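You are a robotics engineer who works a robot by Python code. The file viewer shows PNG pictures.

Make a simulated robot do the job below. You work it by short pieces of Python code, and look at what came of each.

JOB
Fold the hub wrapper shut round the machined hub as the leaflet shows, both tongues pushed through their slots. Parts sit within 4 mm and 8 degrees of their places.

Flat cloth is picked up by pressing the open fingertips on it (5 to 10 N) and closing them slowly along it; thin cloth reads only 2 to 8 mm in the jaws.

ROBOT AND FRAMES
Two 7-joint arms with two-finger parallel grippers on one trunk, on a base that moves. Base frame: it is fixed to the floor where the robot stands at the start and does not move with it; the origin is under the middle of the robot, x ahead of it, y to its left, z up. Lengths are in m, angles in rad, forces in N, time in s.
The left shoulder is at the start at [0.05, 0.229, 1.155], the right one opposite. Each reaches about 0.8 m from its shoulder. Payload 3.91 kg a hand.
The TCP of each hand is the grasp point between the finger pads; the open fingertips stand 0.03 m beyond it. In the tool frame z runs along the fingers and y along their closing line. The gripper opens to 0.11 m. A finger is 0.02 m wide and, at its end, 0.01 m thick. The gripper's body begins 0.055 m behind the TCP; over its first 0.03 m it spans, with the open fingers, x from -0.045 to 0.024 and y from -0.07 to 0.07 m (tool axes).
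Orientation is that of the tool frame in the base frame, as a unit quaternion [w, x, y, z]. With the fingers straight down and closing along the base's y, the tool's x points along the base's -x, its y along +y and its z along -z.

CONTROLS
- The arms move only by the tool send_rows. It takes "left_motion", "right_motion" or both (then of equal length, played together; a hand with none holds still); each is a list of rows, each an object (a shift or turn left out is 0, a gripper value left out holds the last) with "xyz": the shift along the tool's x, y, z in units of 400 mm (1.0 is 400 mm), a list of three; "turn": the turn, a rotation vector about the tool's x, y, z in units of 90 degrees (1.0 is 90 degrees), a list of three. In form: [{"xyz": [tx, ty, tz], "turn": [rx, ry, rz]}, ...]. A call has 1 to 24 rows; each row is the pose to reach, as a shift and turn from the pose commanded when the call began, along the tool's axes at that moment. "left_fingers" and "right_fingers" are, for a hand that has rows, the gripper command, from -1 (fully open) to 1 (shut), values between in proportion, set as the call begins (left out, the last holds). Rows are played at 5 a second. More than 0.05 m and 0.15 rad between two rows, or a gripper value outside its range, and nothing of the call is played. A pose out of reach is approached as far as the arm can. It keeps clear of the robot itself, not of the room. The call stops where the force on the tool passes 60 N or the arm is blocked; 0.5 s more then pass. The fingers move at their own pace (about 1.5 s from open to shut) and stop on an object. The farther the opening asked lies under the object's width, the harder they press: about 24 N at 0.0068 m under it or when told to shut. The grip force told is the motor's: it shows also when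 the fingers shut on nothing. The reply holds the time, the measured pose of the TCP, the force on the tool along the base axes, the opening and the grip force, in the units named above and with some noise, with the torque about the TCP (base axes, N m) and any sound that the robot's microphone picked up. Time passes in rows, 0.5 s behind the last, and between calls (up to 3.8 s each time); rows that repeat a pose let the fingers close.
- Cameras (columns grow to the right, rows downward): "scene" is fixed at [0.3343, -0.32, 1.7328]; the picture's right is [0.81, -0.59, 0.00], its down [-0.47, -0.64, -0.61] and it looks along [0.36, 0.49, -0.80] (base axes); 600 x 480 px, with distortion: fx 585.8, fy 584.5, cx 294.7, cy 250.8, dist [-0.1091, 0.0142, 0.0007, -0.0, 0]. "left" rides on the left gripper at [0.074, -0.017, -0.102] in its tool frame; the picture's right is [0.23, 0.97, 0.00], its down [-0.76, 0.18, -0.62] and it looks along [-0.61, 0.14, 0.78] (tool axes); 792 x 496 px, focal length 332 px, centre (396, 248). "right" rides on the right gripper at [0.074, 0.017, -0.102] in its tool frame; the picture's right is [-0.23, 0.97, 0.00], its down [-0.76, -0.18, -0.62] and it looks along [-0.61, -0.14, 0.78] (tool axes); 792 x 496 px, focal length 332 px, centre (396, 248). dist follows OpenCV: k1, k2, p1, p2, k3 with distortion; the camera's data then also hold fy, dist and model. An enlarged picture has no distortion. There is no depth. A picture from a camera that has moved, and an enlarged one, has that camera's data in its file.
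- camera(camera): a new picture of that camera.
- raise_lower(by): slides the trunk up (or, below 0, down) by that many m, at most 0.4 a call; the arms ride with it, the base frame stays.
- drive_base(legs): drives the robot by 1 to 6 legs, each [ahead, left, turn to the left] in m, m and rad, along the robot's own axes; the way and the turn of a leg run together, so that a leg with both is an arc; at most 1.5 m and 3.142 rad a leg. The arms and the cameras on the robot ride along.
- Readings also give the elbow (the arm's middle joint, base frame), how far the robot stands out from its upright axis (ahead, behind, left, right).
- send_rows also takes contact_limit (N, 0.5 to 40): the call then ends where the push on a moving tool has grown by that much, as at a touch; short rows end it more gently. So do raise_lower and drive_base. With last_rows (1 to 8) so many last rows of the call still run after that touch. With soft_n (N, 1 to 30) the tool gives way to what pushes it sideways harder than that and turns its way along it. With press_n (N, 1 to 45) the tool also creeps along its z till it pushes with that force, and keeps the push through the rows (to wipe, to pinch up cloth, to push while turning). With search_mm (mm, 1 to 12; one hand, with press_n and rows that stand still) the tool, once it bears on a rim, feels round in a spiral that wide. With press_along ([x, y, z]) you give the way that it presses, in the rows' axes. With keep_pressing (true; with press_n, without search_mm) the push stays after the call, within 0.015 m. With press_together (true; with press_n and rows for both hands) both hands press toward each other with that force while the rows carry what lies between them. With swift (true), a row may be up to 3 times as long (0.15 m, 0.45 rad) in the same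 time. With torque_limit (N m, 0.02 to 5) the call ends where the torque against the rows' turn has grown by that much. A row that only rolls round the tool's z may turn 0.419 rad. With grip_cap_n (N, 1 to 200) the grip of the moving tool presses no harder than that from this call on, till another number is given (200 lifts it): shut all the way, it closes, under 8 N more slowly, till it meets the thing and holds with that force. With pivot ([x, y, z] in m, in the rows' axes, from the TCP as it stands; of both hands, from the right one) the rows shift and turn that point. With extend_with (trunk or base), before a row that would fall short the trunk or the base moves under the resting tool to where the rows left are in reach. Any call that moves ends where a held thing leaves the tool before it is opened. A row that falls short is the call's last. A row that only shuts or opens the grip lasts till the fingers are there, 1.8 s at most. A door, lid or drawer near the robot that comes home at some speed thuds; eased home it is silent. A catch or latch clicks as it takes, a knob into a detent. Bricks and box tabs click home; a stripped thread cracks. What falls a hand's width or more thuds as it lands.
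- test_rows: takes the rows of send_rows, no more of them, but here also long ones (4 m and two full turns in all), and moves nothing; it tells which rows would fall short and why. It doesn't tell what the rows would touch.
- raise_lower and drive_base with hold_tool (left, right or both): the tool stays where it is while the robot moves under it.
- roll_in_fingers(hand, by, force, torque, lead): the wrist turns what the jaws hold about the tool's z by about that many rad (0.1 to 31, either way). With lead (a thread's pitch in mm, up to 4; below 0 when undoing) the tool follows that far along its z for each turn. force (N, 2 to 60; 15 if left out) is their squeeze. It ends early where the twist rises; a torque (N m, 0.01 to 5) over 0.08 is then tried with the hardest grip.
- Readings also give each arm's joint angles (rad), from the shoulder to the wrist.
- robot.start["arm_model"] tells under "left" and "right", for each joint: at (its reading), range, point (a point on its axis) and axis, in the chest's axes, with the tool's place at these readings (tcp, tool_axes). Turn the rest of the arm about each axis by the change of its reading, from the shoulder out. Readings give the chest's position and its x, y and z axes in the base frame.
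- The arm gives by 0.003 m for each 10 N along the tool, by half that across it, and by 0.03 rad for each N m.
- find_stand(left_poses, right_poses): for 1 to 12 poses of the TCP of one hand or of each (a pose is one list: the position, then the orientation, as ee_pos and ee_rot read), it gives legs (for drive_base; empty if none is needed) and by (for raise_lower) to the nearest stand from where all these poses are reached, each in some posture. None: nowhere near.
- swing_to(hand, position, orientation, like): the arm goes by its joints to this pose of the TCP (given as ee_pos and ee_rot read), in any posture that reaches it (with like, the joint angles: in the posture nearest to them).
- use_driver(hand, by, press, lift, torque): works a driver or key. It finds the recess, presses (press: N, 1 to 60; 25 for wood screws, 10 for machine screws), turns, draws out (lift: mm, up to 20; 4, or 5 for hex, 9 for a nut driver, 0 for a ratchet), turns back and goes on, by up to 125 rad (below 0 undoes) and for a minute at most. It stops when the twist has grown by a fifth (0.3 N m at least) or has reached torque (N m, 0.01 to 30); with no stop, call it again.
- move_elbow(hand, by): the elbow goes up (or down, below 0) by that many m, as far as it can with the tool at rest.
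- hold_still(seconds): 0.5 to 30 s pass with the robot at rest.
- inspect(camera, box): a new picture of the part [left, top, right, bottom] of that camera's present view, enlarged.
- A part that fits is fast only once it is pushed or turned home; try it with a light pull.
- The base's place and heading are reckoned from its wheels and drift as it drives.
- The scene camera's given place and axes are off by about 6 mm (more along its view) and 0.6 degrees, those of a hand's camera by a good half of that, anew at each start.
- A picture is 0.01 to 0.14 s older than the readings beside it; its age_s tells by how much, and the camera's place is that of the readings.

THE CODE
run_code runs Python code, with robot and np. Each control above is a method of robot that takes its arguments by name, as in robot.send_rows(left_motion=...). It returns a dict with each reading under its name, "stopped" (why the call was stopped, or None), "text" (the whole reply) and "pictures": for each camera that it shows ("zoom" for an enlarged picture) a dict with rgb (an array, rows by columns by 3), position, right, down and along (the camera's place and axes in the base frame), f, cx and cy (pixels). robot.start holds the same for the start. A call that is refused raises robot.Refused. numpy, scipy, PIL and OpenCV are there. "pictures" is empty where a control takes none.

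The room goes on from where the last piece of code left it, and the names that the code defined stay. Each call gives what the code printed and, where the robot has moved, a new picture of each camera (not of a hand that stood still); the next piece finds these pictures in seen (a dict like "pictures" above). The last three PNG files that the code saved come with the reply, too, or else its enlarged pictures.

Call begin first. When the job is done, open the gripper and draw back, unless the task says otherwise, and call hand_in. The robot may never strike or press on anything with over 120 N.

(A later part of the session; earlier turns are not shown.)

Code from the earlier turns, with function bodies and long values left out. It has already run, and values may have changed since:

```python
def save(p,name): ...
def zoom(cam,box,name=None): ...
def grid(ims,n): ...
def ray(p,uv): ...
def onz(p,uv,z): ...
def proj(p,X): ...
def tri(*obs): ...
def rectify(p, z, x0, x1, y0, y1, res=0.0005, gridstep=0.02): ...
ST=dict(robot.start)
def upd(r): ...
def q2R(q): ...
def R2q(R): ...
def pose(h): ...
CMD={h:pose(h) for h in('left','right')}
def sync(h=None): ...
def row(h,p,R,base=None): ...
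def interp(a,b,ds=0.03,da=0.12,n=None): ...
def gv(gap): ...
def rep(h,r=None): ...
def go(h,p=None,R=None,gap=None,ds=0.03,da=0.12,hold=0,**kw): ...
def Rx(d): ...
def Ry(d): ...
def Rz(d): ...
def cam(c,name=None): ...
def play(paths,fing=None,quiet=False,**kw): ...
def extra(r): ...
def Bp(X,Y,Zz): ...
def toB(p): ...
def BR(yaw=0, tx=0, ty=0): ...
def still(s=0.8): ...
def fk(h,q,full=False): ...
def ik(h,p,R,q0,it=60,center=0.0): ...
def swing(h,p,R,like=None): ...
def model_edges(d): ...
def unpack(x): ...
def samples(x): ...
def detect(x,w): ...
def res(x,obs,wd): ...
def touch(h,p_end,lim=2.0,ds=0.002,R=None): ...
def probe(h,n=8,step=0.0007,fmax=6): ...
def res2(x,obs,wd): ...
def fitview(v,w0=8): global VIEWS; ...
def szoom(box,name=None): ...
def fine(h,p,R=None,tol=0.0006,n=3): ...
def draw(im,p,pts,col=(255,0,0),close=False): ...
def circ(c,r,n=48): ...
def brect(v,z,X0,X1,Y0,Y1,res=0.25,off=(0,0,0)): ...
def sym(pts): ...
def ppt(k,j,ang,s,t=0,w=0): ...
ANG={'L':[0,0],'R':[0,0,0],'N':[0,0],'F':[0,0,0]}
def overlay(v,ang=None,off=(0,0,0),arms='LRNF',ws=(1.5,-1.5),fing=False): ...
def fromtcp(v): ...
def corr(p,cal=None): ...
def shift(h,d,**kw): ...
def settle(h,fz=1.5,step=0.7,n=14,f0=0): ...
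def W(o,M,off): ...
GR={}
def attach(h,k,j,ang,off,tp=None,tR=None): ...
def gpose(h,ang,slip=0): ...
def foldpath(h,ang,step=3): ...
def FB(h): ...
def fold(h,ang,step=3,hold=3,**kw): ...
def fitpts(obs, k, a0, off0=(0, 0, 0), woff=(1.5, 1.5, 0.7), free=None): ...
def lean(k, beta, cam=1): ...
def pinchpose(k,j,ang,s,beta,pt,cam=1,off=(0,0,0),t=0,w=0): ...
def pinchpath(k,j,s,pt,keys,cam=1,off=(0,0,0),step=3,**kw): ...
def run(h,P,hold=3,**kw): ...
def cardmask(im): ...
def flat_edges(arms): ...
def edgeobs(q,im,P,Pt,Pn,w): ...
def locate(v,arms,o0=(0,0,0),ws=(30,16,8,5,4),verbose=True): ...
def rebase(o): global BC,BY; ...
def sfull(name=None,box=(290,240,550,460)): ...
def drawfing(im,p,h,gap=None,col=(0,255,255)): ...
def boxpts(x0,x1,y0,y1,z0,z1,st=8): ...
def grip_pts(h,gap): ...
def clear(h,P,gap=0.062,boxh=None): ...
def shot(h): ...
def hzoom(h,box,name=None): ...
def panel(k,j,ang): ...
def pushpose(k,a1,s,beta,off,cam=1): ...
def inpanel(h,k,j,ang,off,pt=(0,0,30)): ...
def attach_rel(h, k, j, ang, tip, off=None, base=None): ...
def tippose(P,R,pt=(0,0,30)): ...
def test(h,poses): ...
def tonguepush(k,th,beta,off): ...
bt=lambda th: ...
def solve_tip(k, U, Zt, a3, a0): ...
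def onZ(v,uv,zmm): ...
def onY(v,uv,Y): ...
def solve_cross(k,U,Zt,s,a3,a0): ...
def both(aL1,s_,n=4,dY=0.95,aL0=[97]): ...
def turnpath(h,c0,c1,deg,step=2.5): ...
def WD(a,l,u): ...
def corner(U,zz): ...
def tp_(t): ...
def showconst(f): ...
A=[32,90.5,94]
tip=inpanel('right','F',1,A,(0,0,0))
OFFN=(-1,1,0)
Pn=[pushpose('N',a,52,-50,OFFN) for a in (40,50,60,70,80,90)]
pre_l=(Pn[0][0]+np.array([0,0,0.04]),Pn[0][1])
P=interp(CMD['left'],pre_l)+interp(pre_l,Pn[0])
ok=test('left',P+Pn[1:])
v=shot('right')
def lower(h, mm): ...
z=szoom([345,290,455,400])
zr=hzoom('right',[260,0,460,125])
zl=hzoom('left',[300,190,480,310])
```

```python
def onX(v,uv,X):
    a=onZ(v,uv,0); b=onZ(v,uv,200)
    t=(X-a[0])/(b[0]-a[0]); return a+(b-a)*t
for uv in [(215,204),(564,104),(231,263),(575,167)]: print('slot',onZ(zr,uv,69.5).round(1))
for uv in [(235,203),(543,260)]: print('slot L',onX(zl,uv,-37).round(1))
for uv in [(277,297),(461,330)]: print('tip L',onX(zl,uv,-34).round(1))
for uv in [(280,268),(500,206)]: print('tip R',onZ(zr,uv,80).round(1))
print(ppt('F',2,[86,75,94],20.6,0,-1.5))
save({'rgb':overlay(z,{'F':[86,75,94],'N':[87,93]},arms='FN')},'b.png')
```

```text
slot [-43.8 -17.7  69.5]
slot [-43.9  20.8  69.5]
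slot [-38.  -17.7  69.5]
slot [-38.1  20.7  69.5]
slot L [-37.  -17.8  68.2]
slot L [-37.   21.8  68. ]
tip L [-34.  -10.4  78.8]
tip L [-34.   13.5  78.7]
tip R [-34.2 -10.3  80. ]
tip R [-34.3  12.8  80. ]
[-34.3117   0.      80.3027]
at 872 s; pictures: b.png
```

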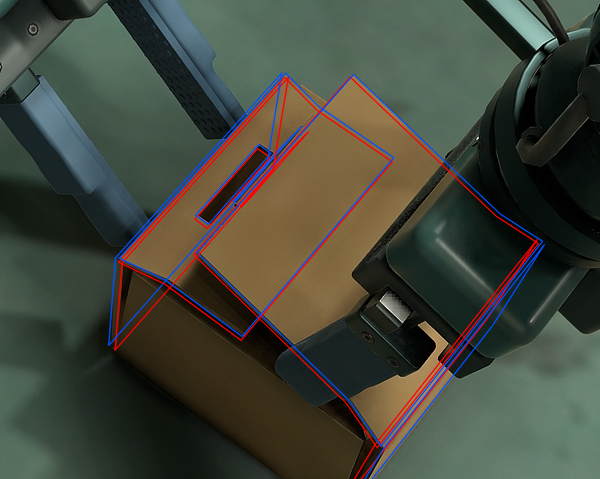

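```python
run('left',[pushpose('N',a,52,-50,OFFN) for a in (90,91,91.5)],hold=2)
fold('right',[88.8,75],step=1)
print(ppt('F',2,[88.8,75,94],20.6,0,-1.5))
z=szoom([345,290,455,400]); save(z,'b.png')
zr=hzoom('right',[260,0,460,125]); save(zr,'a.png')
zl=hzoom('left',[300,190,480,310]); save(zl,'c.png')
```

```text
left [-82.3   1.4  64.7] err [-1.   0.4 -0.4] F [-1.8  0.4 -1.2] M [ 0.03  0.03 -0.01] gap 0.0496 0.1
right [88.8, 75] err [ 3.5 -0.6  0.6] F [1.6 2.8 1.1] M [ 0.23 -0.04  0.  ] gap 0.0938 21.5
[-38.0595   0.      76.046 ]
at 875 s; pictures: scene, right, b.png, a.png, c.png
```

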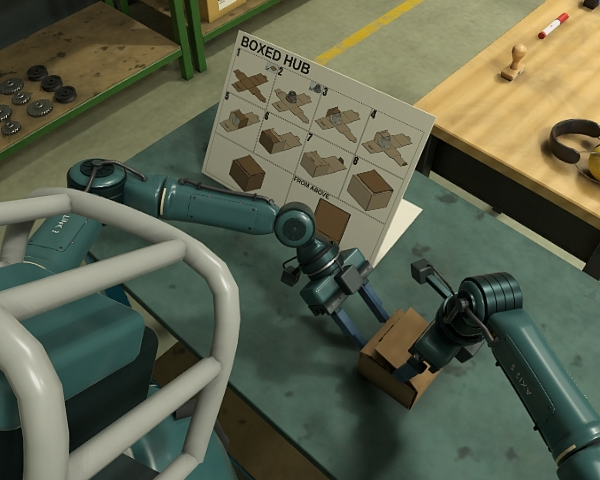

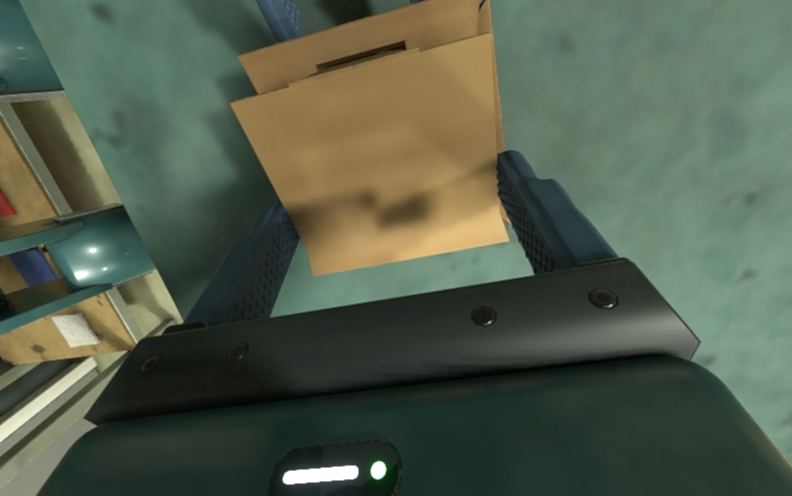

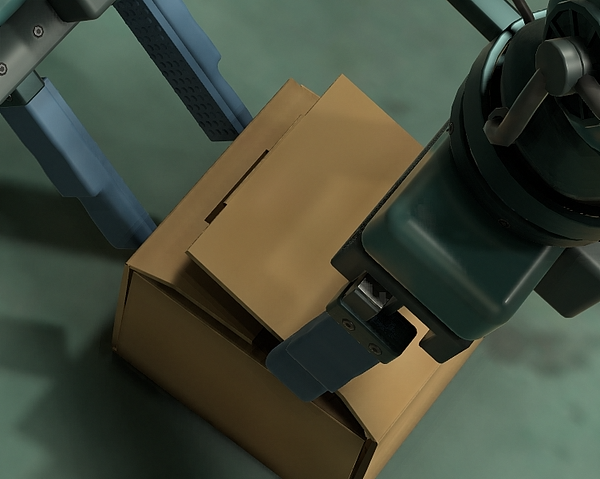

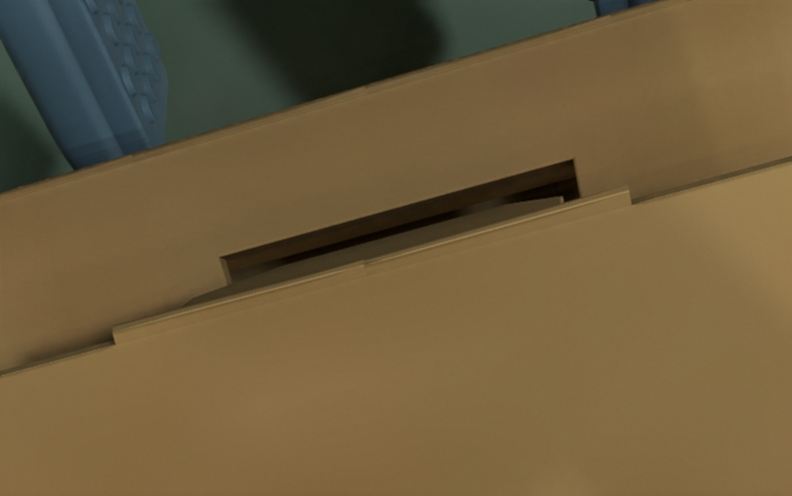

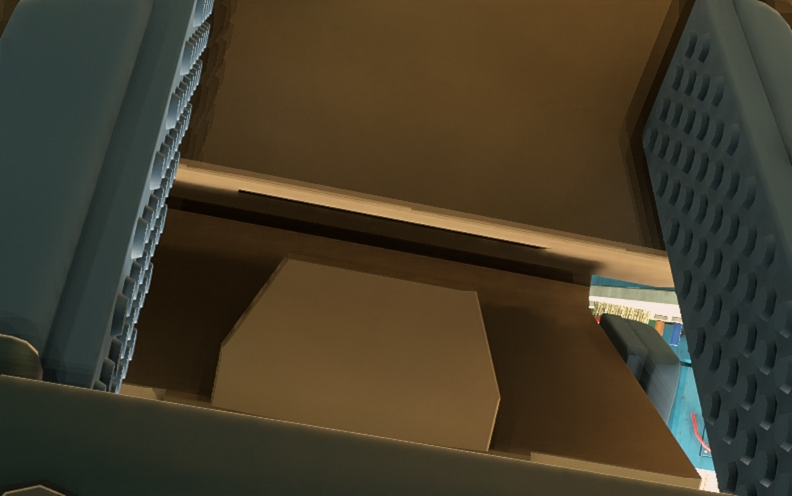

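```python
for uv in [(219,257),(575,159)]: print('slot far rim',onZ(zr,uv,69.2).round(1))
for uv in [(239,190),(547,248)]: print('slot L',onX(zl,uv,-37).round(1))
for uv in [(288,257),(477,292)]: print('tip L',onX(zl,uv,-37.5).round(1))
for uv in [(280,268),(500,206)]: print('tip R',onZ(zr,uv,76.5).round(1))
print(toB(pose('right')[0]),toB(pose('left')[0]))
```

```text
slot far rim [-40.8 -19.2  69.2]
slot far rim [-40.8  19.6  69.2]
slot L [-37.  -16.6  66.6]
slot L [-37.   22.7  66.5]
tip L [-37.5  -9.3  73.6]
tip L [-37.5  14.8  73.6]
tip R [-37.2 -11.5  76.5]
tip R [-37.4  11.6  76.5]
[ 26.9084   0.091  105.8   ] [-82.0472   1.4641  65.    ]
at 875 s; pictures: none, as the robot has not moved
```

```python
run('left',[pushpose('N',a,52,-50,OFFN) for a in (92,92.3)],hold=2)
fold('right',[90,76],step=1)
print(ppt('F',2,[90,76,94],20.6,0,-1.5))
z=szoom([345,290,455,400]); save(z,'b.png')
zr=hzoom('right',[260,0,460,125]); save(zr,'a.png')
zl=hzoom('left',[300,190,480,310]); save(zl,'c.png')
```

```text
left [-82.5  -0.1  64.9] err [-2.  -1.1 -0.2] F [-2.  -0.2  1.3] M [-0.01 -0.04 -0.07] gap 0.05 0.1
right [90, 76] err [ 3.3 -0.1 -0.7] F [2.  2.  3.1] M [ 0.2  -0.13  0.  ] gap 0.0938 21.3
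[-39.6374   0.      72.5868]
at 877 s; pictures: scene, b.png, a.png, c.png
```

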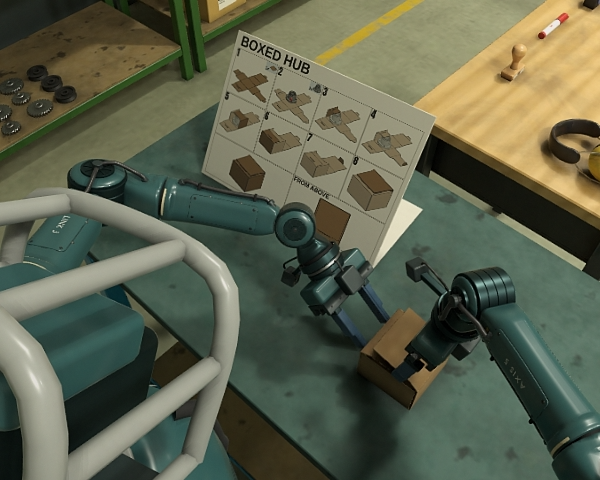

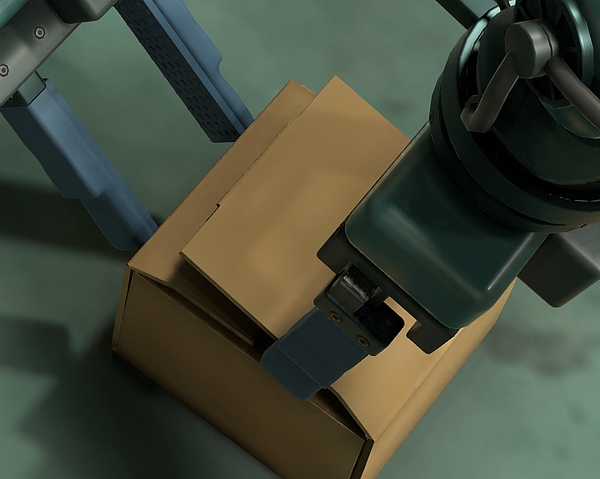

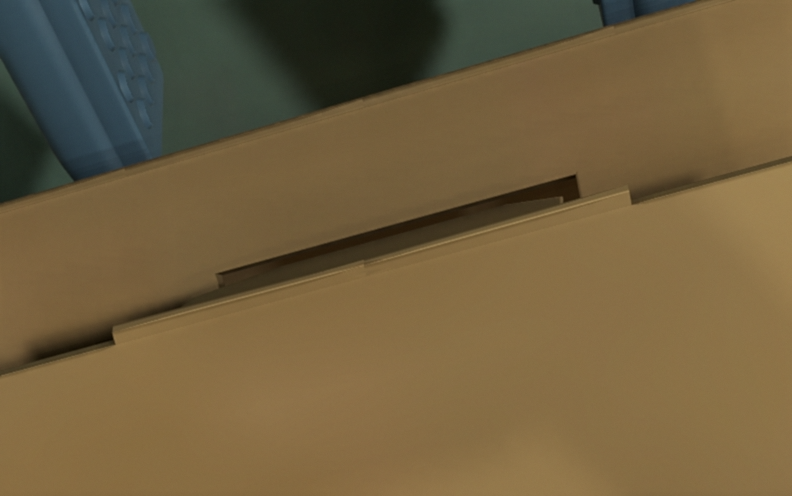

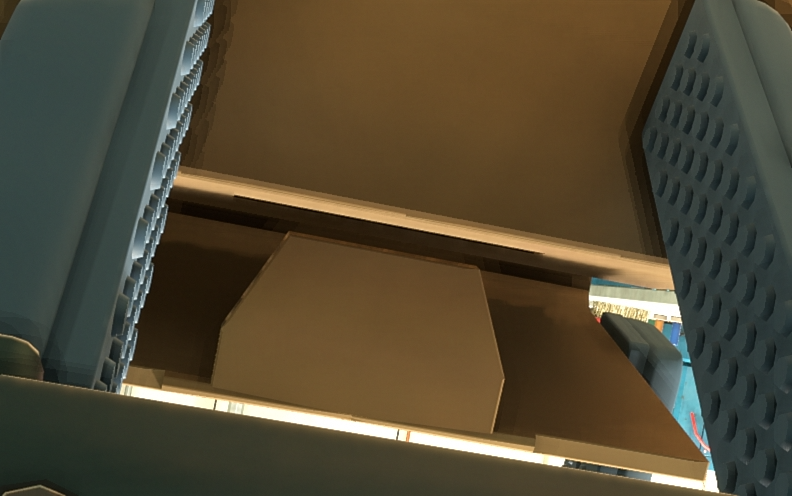

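```python
lower('right',-0.5)
for a2 in (77.5,79,80.5):
    fold('right',[90,a2],step=1,hold=2)
    F,M=FB('right')
    if F[2]>6: break
zr=hzoom('right',[260,0,460,125]); save(zr,'a.png')
zl=hzoom('left',[300,190,480,310]); save(zl,'c.png')
```

```text
right [90, 77.5] err [3.7 0.2 0. ] F [0.5 3.9 0. ] M [ 0.22 -0.07  0.03] gap 0.0938 21.3
right [90, 79] err [ 2.5 -1.6  0.8] F [ 0.9  2.1 -1.2] M [ 0.24 -0.06 -0.04] gap 0.0938 20.7
right [90, 80.5] err [ 3.   0.4 -0.2] F [ 3.3 -1.  -1.1] M [ 0.27 -0.11  0.03] gap 0.0938 21.7
at 880 s; pictures: scene, right, a.png, c.png
```

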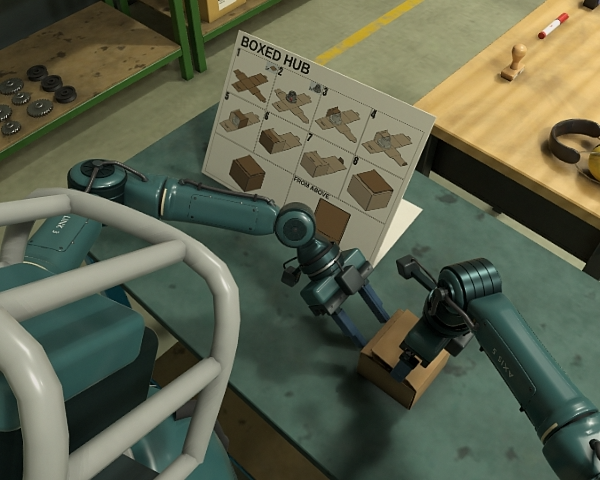

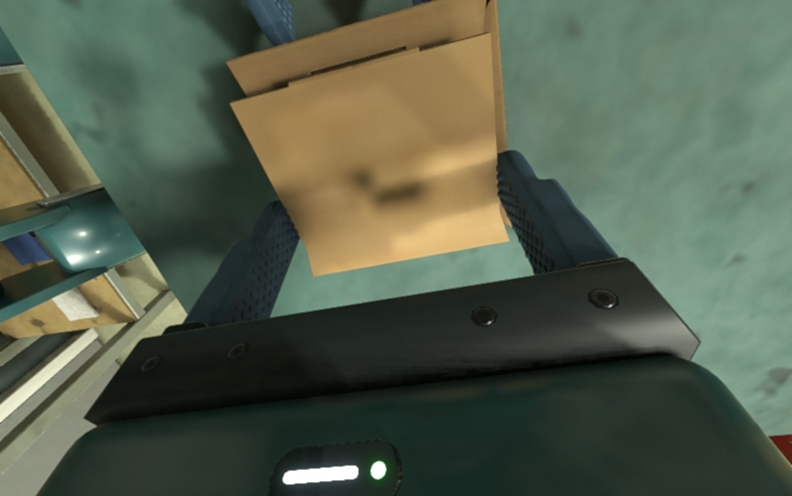

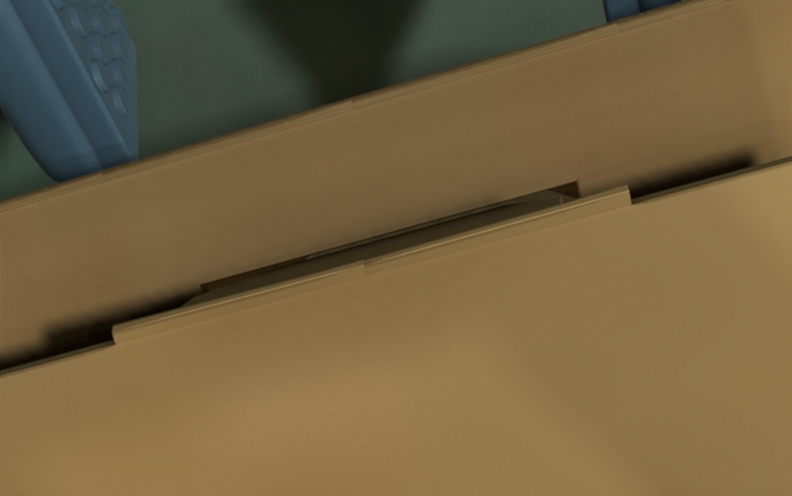

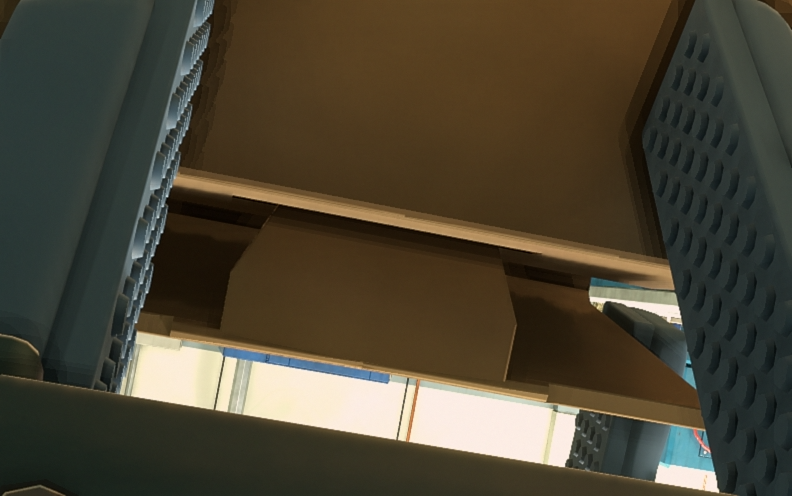

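```python
for a2 in (83,85.5,88):
    fold('right',[89.8,a2],step=1,hold=2)
    F,M=FB('right')
    if F[2]>6: break
zr=hzoom('right',[240,0,500,160]); save(zr,'a.png')
zl=hzoom('left',[300,190,480,310]); save(zl,'c.png')
z=szoom([345,290,455,400]); save(z,'b.png')
print(ST['text'][-400:] if 'text' in ST else '')
```

```text
right [89.8, 83] err [ 2.6 -0.5 -0.5] F [ 0.9  3.3 -1.5] M [ 0.21  0.01 -0.02] gap 0.0938 21.1
right [89.8, 85.5] err [ 2.3 -0.5  0.8] F [-0.   2.5  1.5] M [ 0.22 -0.07  0.03] gap 0.0938 21.1
  >> heard: click
right [89.8, 88] err [ 2.   0.2 -1.2] F [1.3 0.7 0.9] M [ 0.19 -0.06  0.  ] gap 0.0938 22.1
, 1.386, -0.478]
right_elbow: [0.6365, -0.3788, 1.1918]
right joints allow a turn about the tool's z of: [3.491, -2.443]
trunk travel left (down, up): [-0.399, 0.104]
robot x, y, heading: [0.2372, -0.1219, 0.176]
stands out: [0.55, 0.295, 0.482, 0.385]
chest position: [0.2404, -0.1229, 1.1809]
chest axes: [[0.9851, 0.1719, 0.0], [-0.1719, 0.9851, 0.0], [0.0, 0.0, 1.0]]
heard: click
stops so far: 1
at 883 s; pictures: scene, right, a.png, c.png, b.png
```

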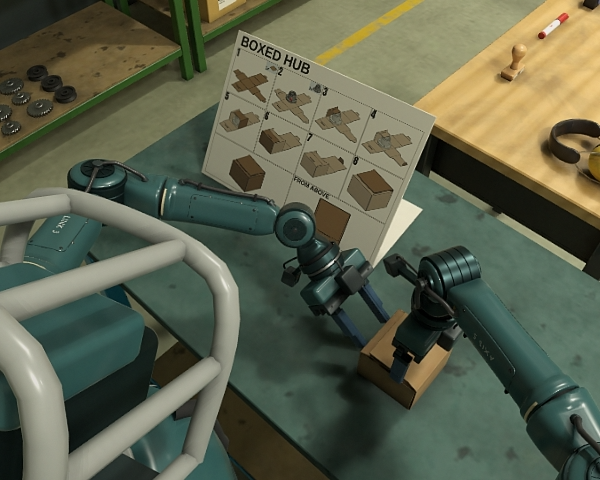

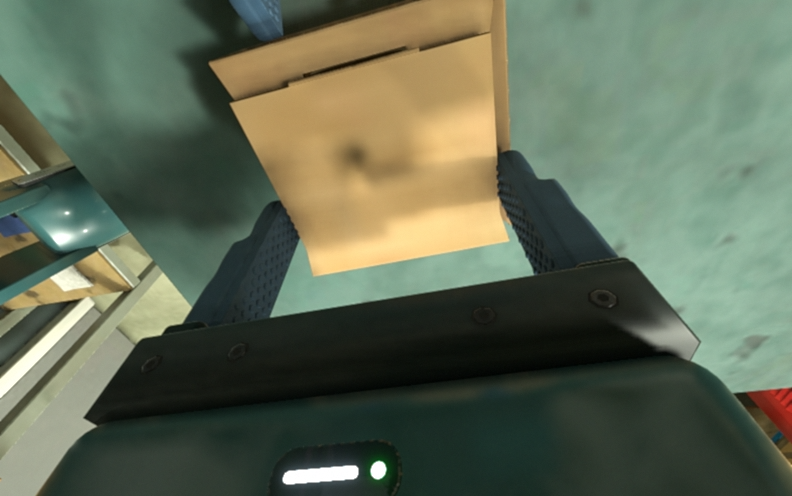

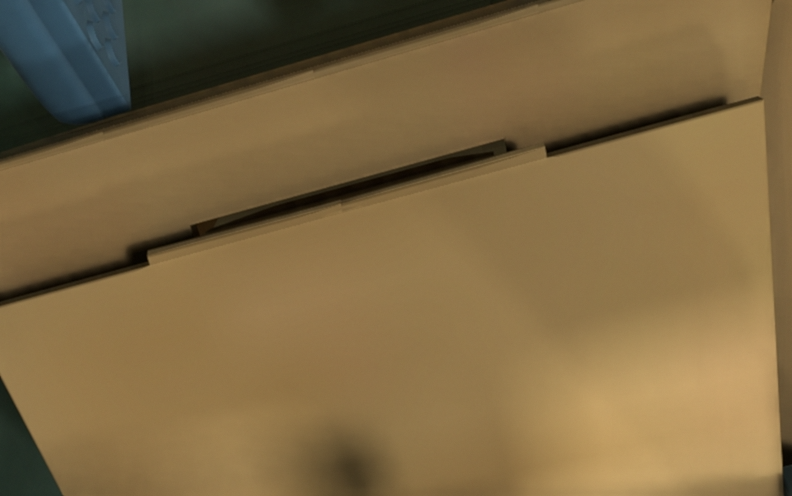

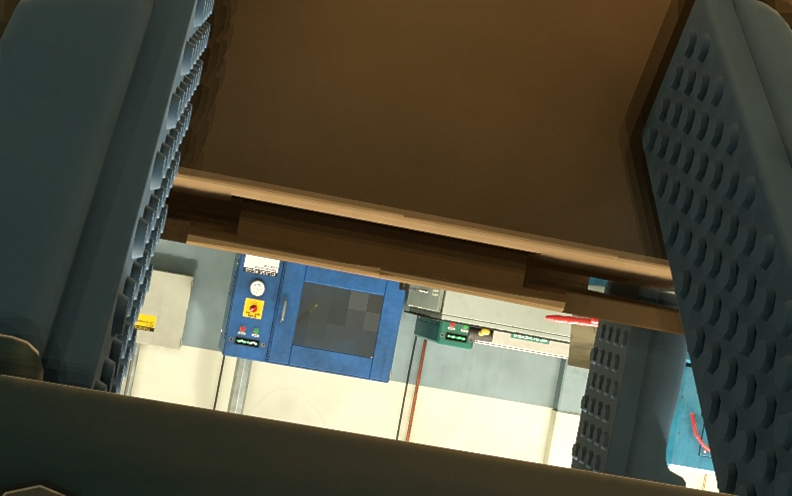

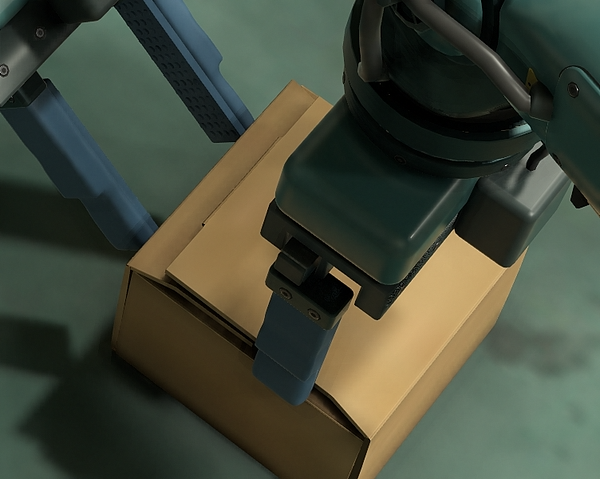

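```python
for a2 in (89.3,90.5,91.2):
    fold('right',[89.8,a2],step=1,hold=2)
    F,M=FB('right')
    if F[2]>5: break
zl=hzoom('left',[300,190,480,310]); save(zl,'c.png')
shift('left',[-4,0,0],hold=2)
shift('left',[-8,0,0],hold=2)
print(FB('right'))
zr=hzoom('right',[240,0,500,160]); save(zr,'a.png')
zl2=hzoom('left',[300,190,480,310]); save(zl2,'b.png')
```

```text
right [89.8, 89.3] err [ 2.1  0.2 -0.8] F [-1.3  2.7  2. ] M [0.24 0.18 0.02] gap 0.0938 21.2
right [89.8, 90.5] err [ 2.6  0.5 -0.2] F [-2.   1.9  0.5] M [0.21 0.15 0.01] gap 0.0938 21.1
right [89.8, 91.2] err [ 2.5  0.5 -0.3] F [0.4 0.4 1.2] M [0.24 0.15 0.  ] gap 0.0938 21.2
left t 886.1 p [0.7067 0.0092 0.9265] err mm [-0.6  0.9  1.4] deg [0.2 0.1 0.2] F [0.3, 0.7, 0.1] M [-0.02, 0.01, 0.01] gap 0.0498 grip 0.0 stop None
left t 886.9 p [0.705  0.0173 0.9277] err mm [-0.5  1.2  2.6] deg [0.2 0.2 0.4] F [-0.5, 0.3, 0.6] M [0.01, -0.04, -0.01] gap 0.0498 grip 0.2 stop None
(array([ 0.294 , -1.8148,  1.5   ]), array([ 0.2163,  0.1342, -0.01  ]))
at 887 s; pictures: scene, left, c.png, a.png, b.png
```

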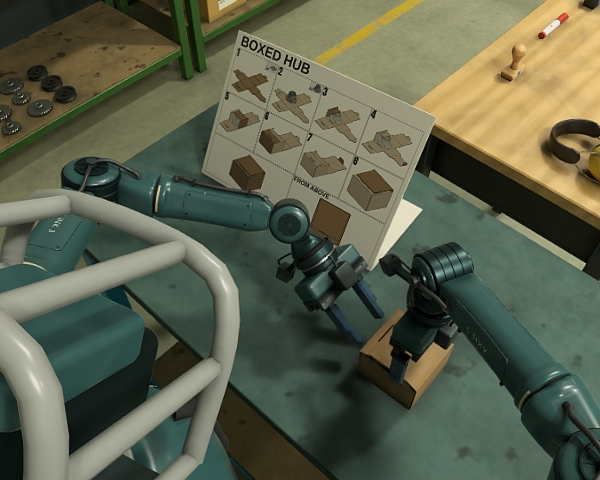

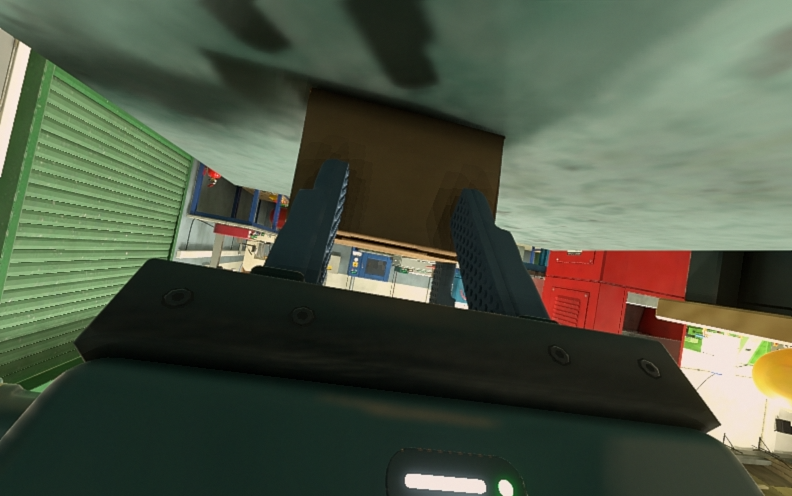

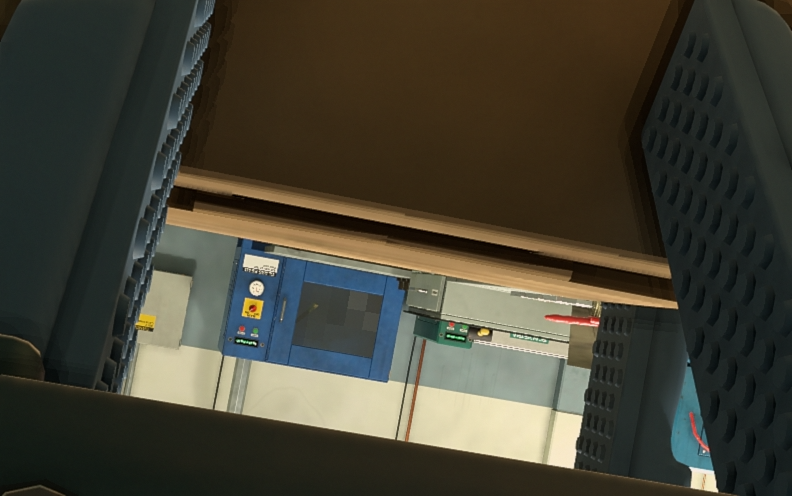

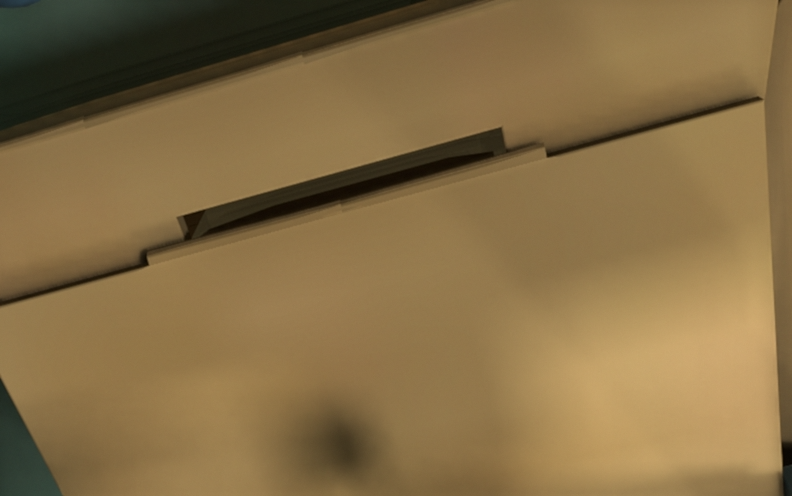

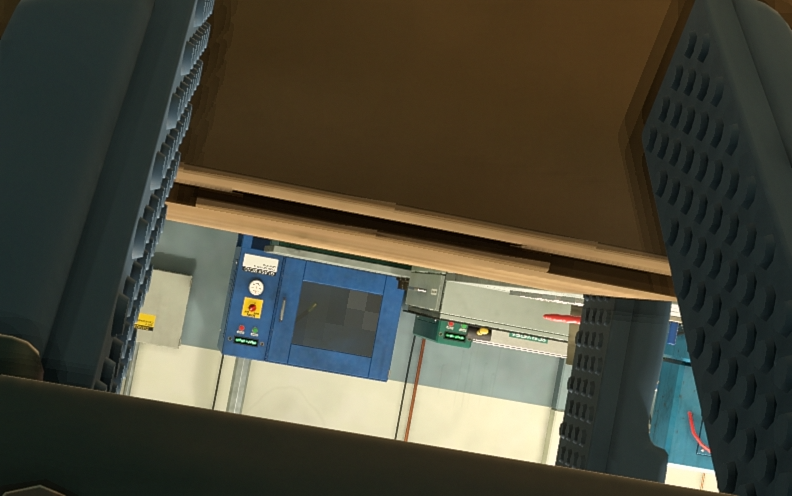

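```python
go('right',gap=0.11,hold=6)
shift('right',[0,0,40],hold=3)
still(2)
zr=hzoom('right',[240,0,520,200]); save(zr,'a.png')
zl2=hzoom('left',[300,190,480,310]); save(zl2,'b.png')
z=szoom([345,290,465,410]); save(z,'c.png')
```

```text
right t 888.7 p [ 0.7292 -0.0897  0.9563] err mm [-0.1 -2.7 -0.3] deg [-0.2  0.2 -0.3] F [1.1, 0.1, 0.7] M [-0.01, -0.03, -0.01] gap 0.1099 grip 0.0 stop None
right t 889.8 p [ 0.7304 -0.0888  0.9964] err mm [ 1.1 -1.8 -0.2] deg [-0.2  0.2 -0.3] F [0.2, -0.6, -0.6] M [0.02, 0.01, 0.02] gap 0.1099 grip 0.1 stop None
at 892 s; pictures: scene, right, a.png, b.png, c.png
```

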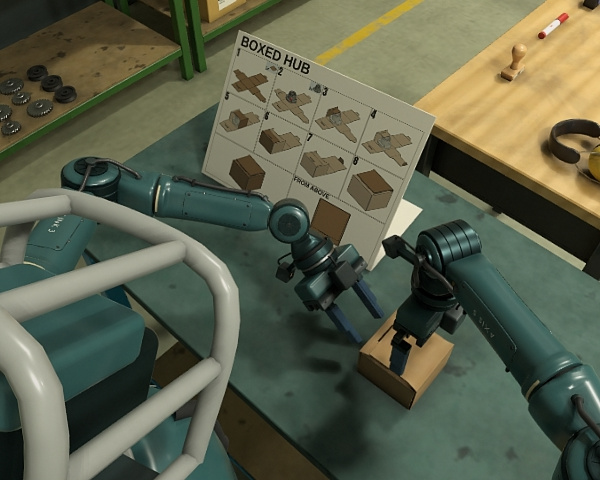

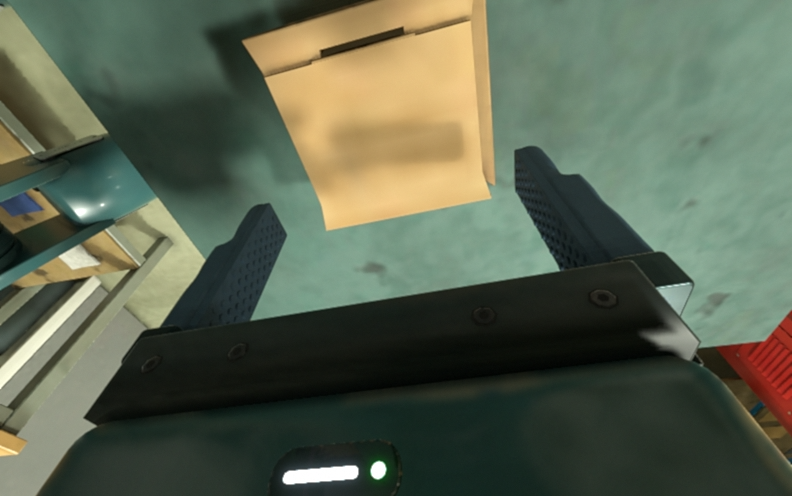

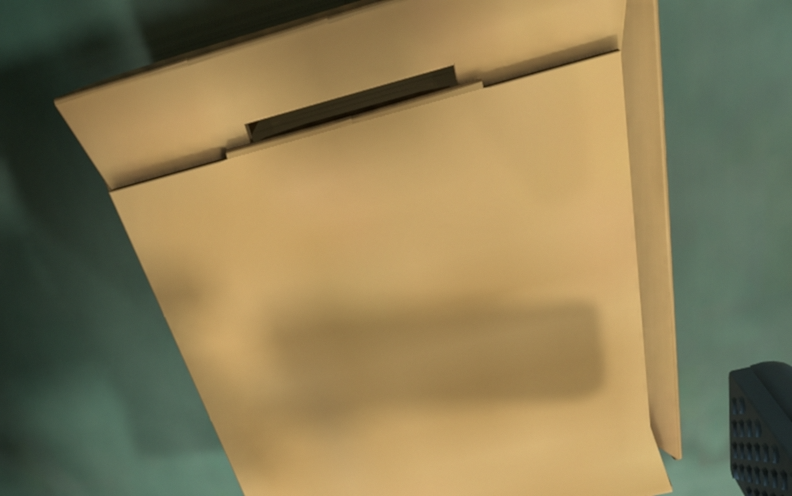

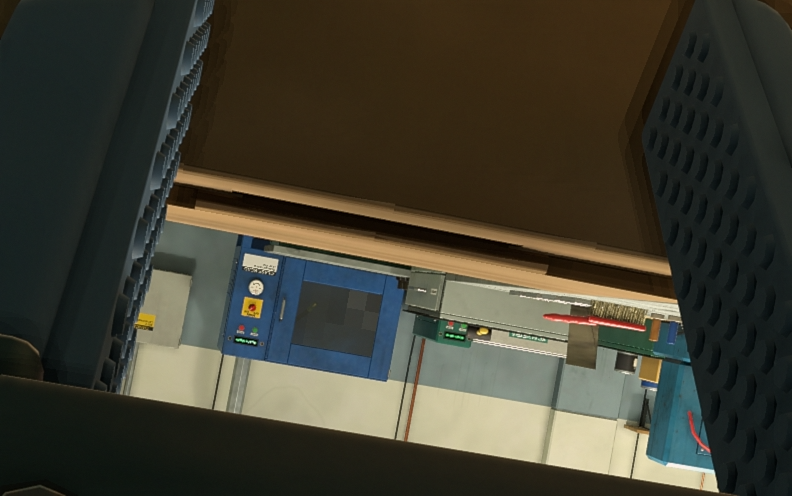

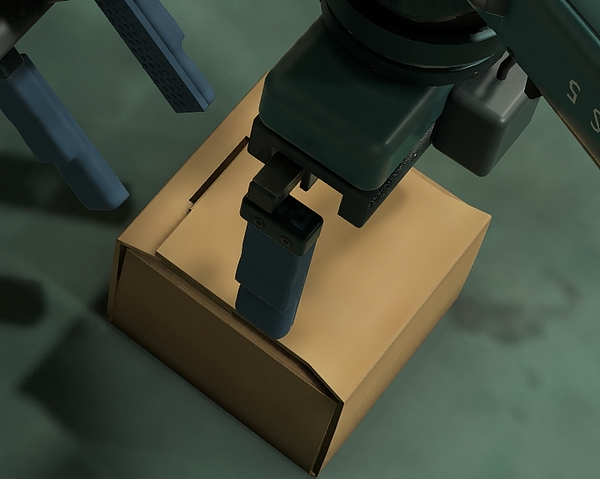

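```python
shift('left',[-30,0,0],hold=1)
print(toB(pose('left')[0]))
go('right',gap=0.03,hold=4)
G=tippose((-29,0.7,85),BR(0))
run('right',interp(CMD['right'],G),hold=2)
zr=hzoom('right',[200,20,560,300]); save(zr,'a.png')
zl2=hzoom('left',[300,170,480,290]); save(zl2,'b.png')
```

```text
left t 892.8 p [0.6987 0.0466 0.9251] err mm [ 0.1  1.3 -0. ] deg [0.1 0.1 0.5] F [0.0, -0.5, 0.1] M [0.0, 0.02, 0.03] gap 0.0498 grip 0.1 stop None
[-123.7666    1.3719   65.1   ]
right t 894.9 p [ 0.7304 -0.0887  0.9962] err mm [ 1.1 -1.7 -0.4] deg [-0.2  0.2 -0.3] F [0.2, 0.8, -1.2] M [-0.02, 0.0, 0.0] gap 0.0302 grip 0.0 stop None
right [-26.5   0.7 114.8] err [ 2.5 -0.  -0.2] F [-0.1 -0.6  0.2] M [0.   0.01 0.01] gap 0.0302 0.0
at 896 s; pictures: scene, right, left, a.png, b.png
```

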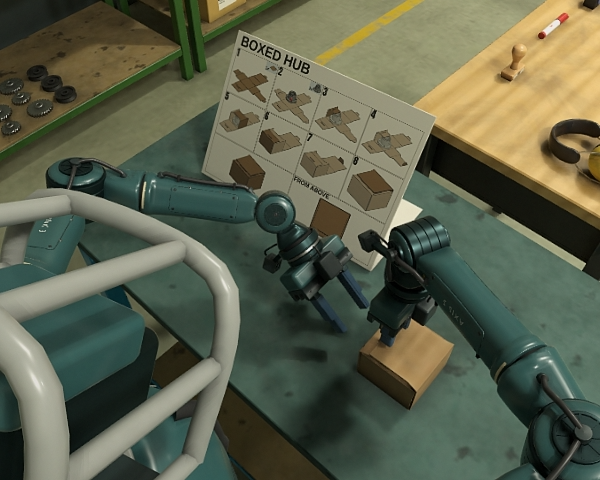

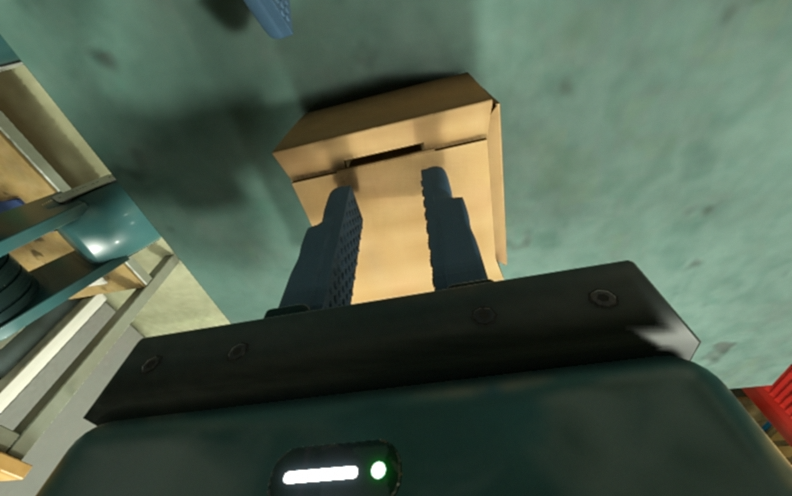

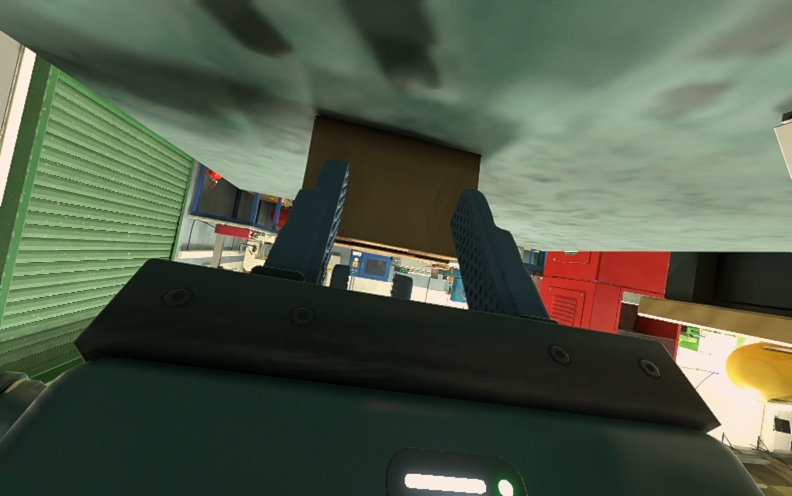

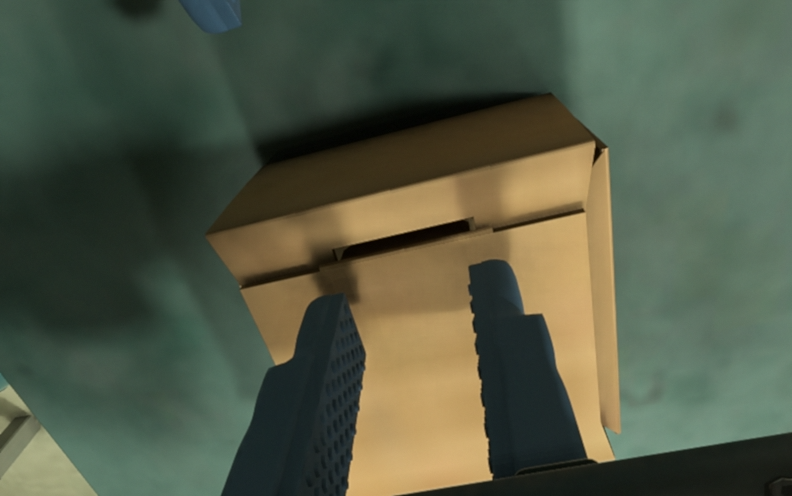

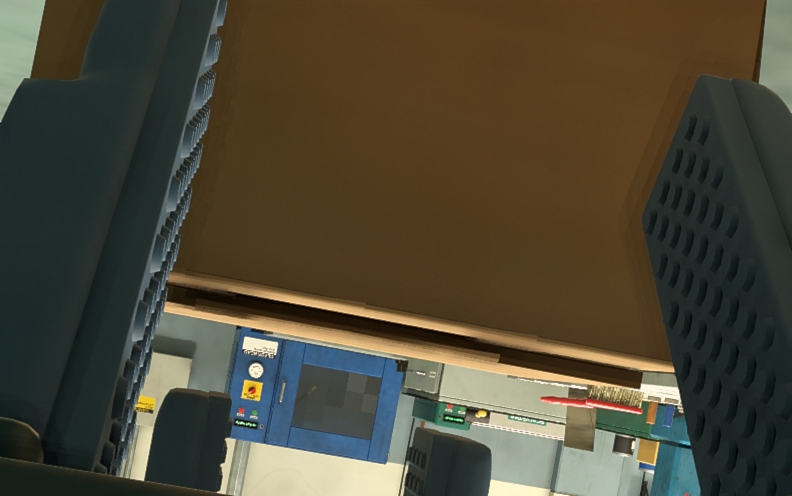

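```python
shift('right',[0,0,-8],hold=2)
settle('right',fz=5,step=0.7,n=12)
print(FB('right'), toB(pose('right')[0]))
zl2=hzoom('left',[300,170,480,290]); save(zl2,'a.png')
shift('right',[0,0,12],hold=3)
still(2)
zl3=hzoom('left',[300,170,480,290]); save(zl3,'b.png')
zr=hzoom('right',[200,20,560,300]); save(zr,'c.png')
```

```text
right t 896.6 p [ 0.7189 -0.0477  0.966 ] err mm [-0.7 -1.9 -1. ] deg [ 0.2  0.1 -0.4] F [-0.2, -0.2, 0.2] M [-0.01, -0.01, 0.01] gap 0.0302 grip 0.1 stop None
settle 11 [-25.936   -0.5805 102.1   ] [-3.5, -3.1, 5.6]
(array([ 2.2205, -4.1145,  5.6   ]), array([-0.0251, -0.1071, -0.03  ])) [-25.936   -0.5805 102.1   ]
right t 905.9 p [ 0.7208 -0.0481  0.9702] err mm [ 1.2 -2.3 -0.4] deg [ 0.3  0.2 -0.4] F [-0.1, 0.2, -0.4] M [-0.02, 0.02, 0.02] gap 0.0302 grip 0.0 stop None
at 908 s; pictures: scene, right, a.png, b.png, c.png
```

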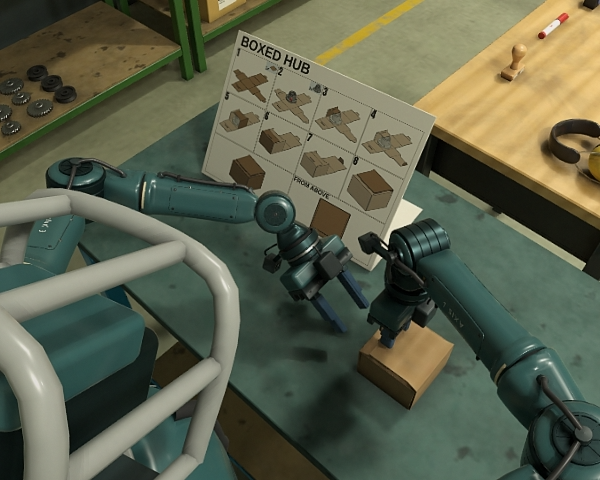

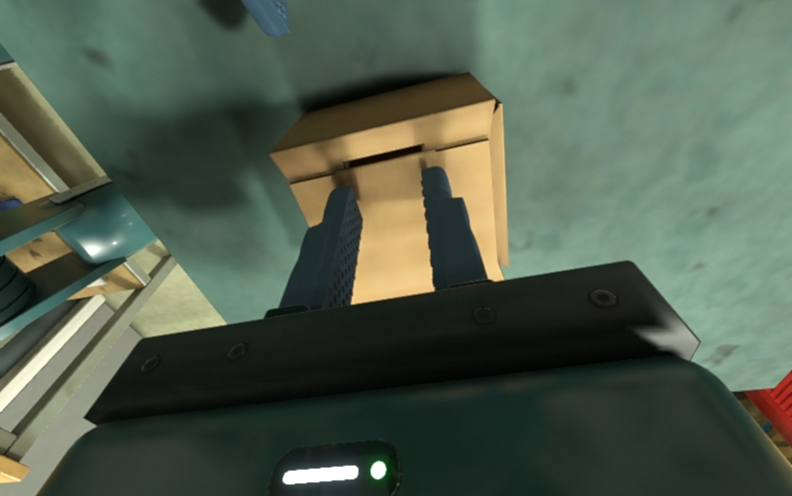

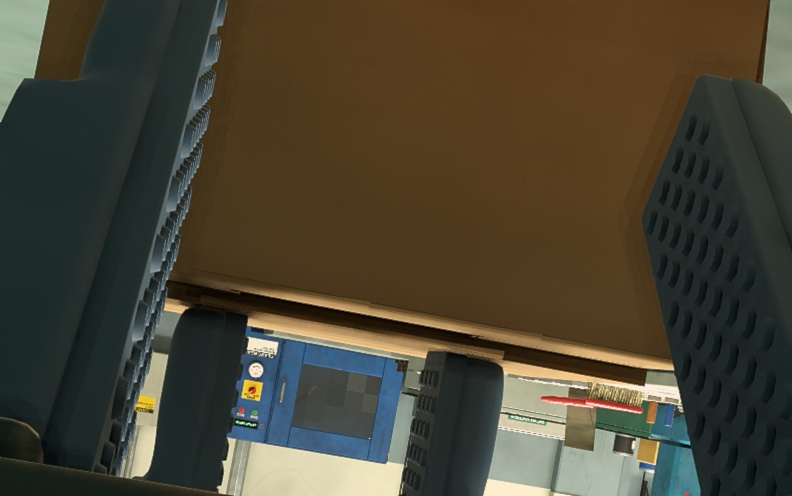

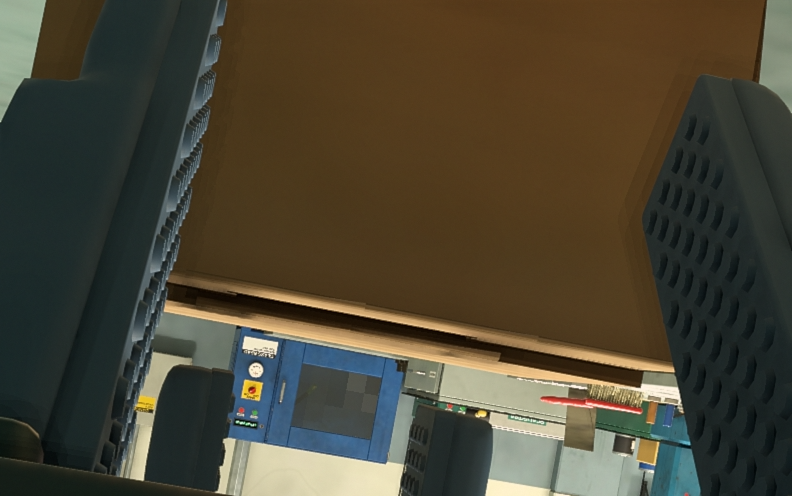

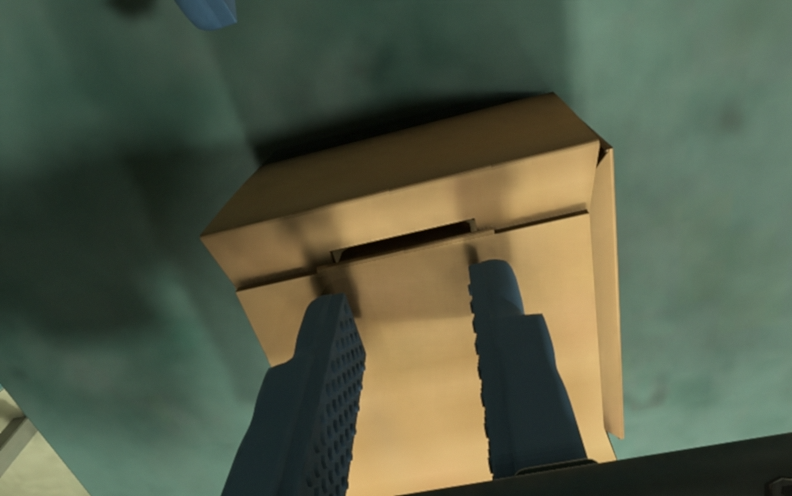

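```python
pl=tippose((-230,-40,130),lean('N',-30))
P=interp(CMD['left'],(CMD['left'][0]+np.array([0,0,0.04]),CMD['left'][1]))
P+=interp(P[-1],pl)
if test('left',P): run('left',P)
G=tippose((-12,0.7,135),BR(0))
run('right',interp(CMD['right'],G),hold=4,fing={'right':gv(0.11)})
v=shot('right'); zr=hzoom('right',[240,20,540,260])
ANG.update({'F':[89,91.5,92],'N':[89,92]})
save({'rgb':overlay(zr,arms='FN')},'a.png'); save(zr,'b.png')
z=szoom([345,290,465,410]); save(z,'c.png')
```

```text
test(7 rows): every row is in reach
left [-250.   -42.1  156.9] err [-5.  -2.1  0.9] F [-0.8  0.2  0.1] M [-0.01 -0.01  0.  ] gap 0.0498 0.1
right [-11.    0.8 165.8] err [1.  0.1 0.8] F [ 0.5 -0.4 -0.6] M [-0.01  0.01  0.01] gap 0.1095 0.0
at 911 s; pictures: scene, right, left, a.png, b.png, c.png
```

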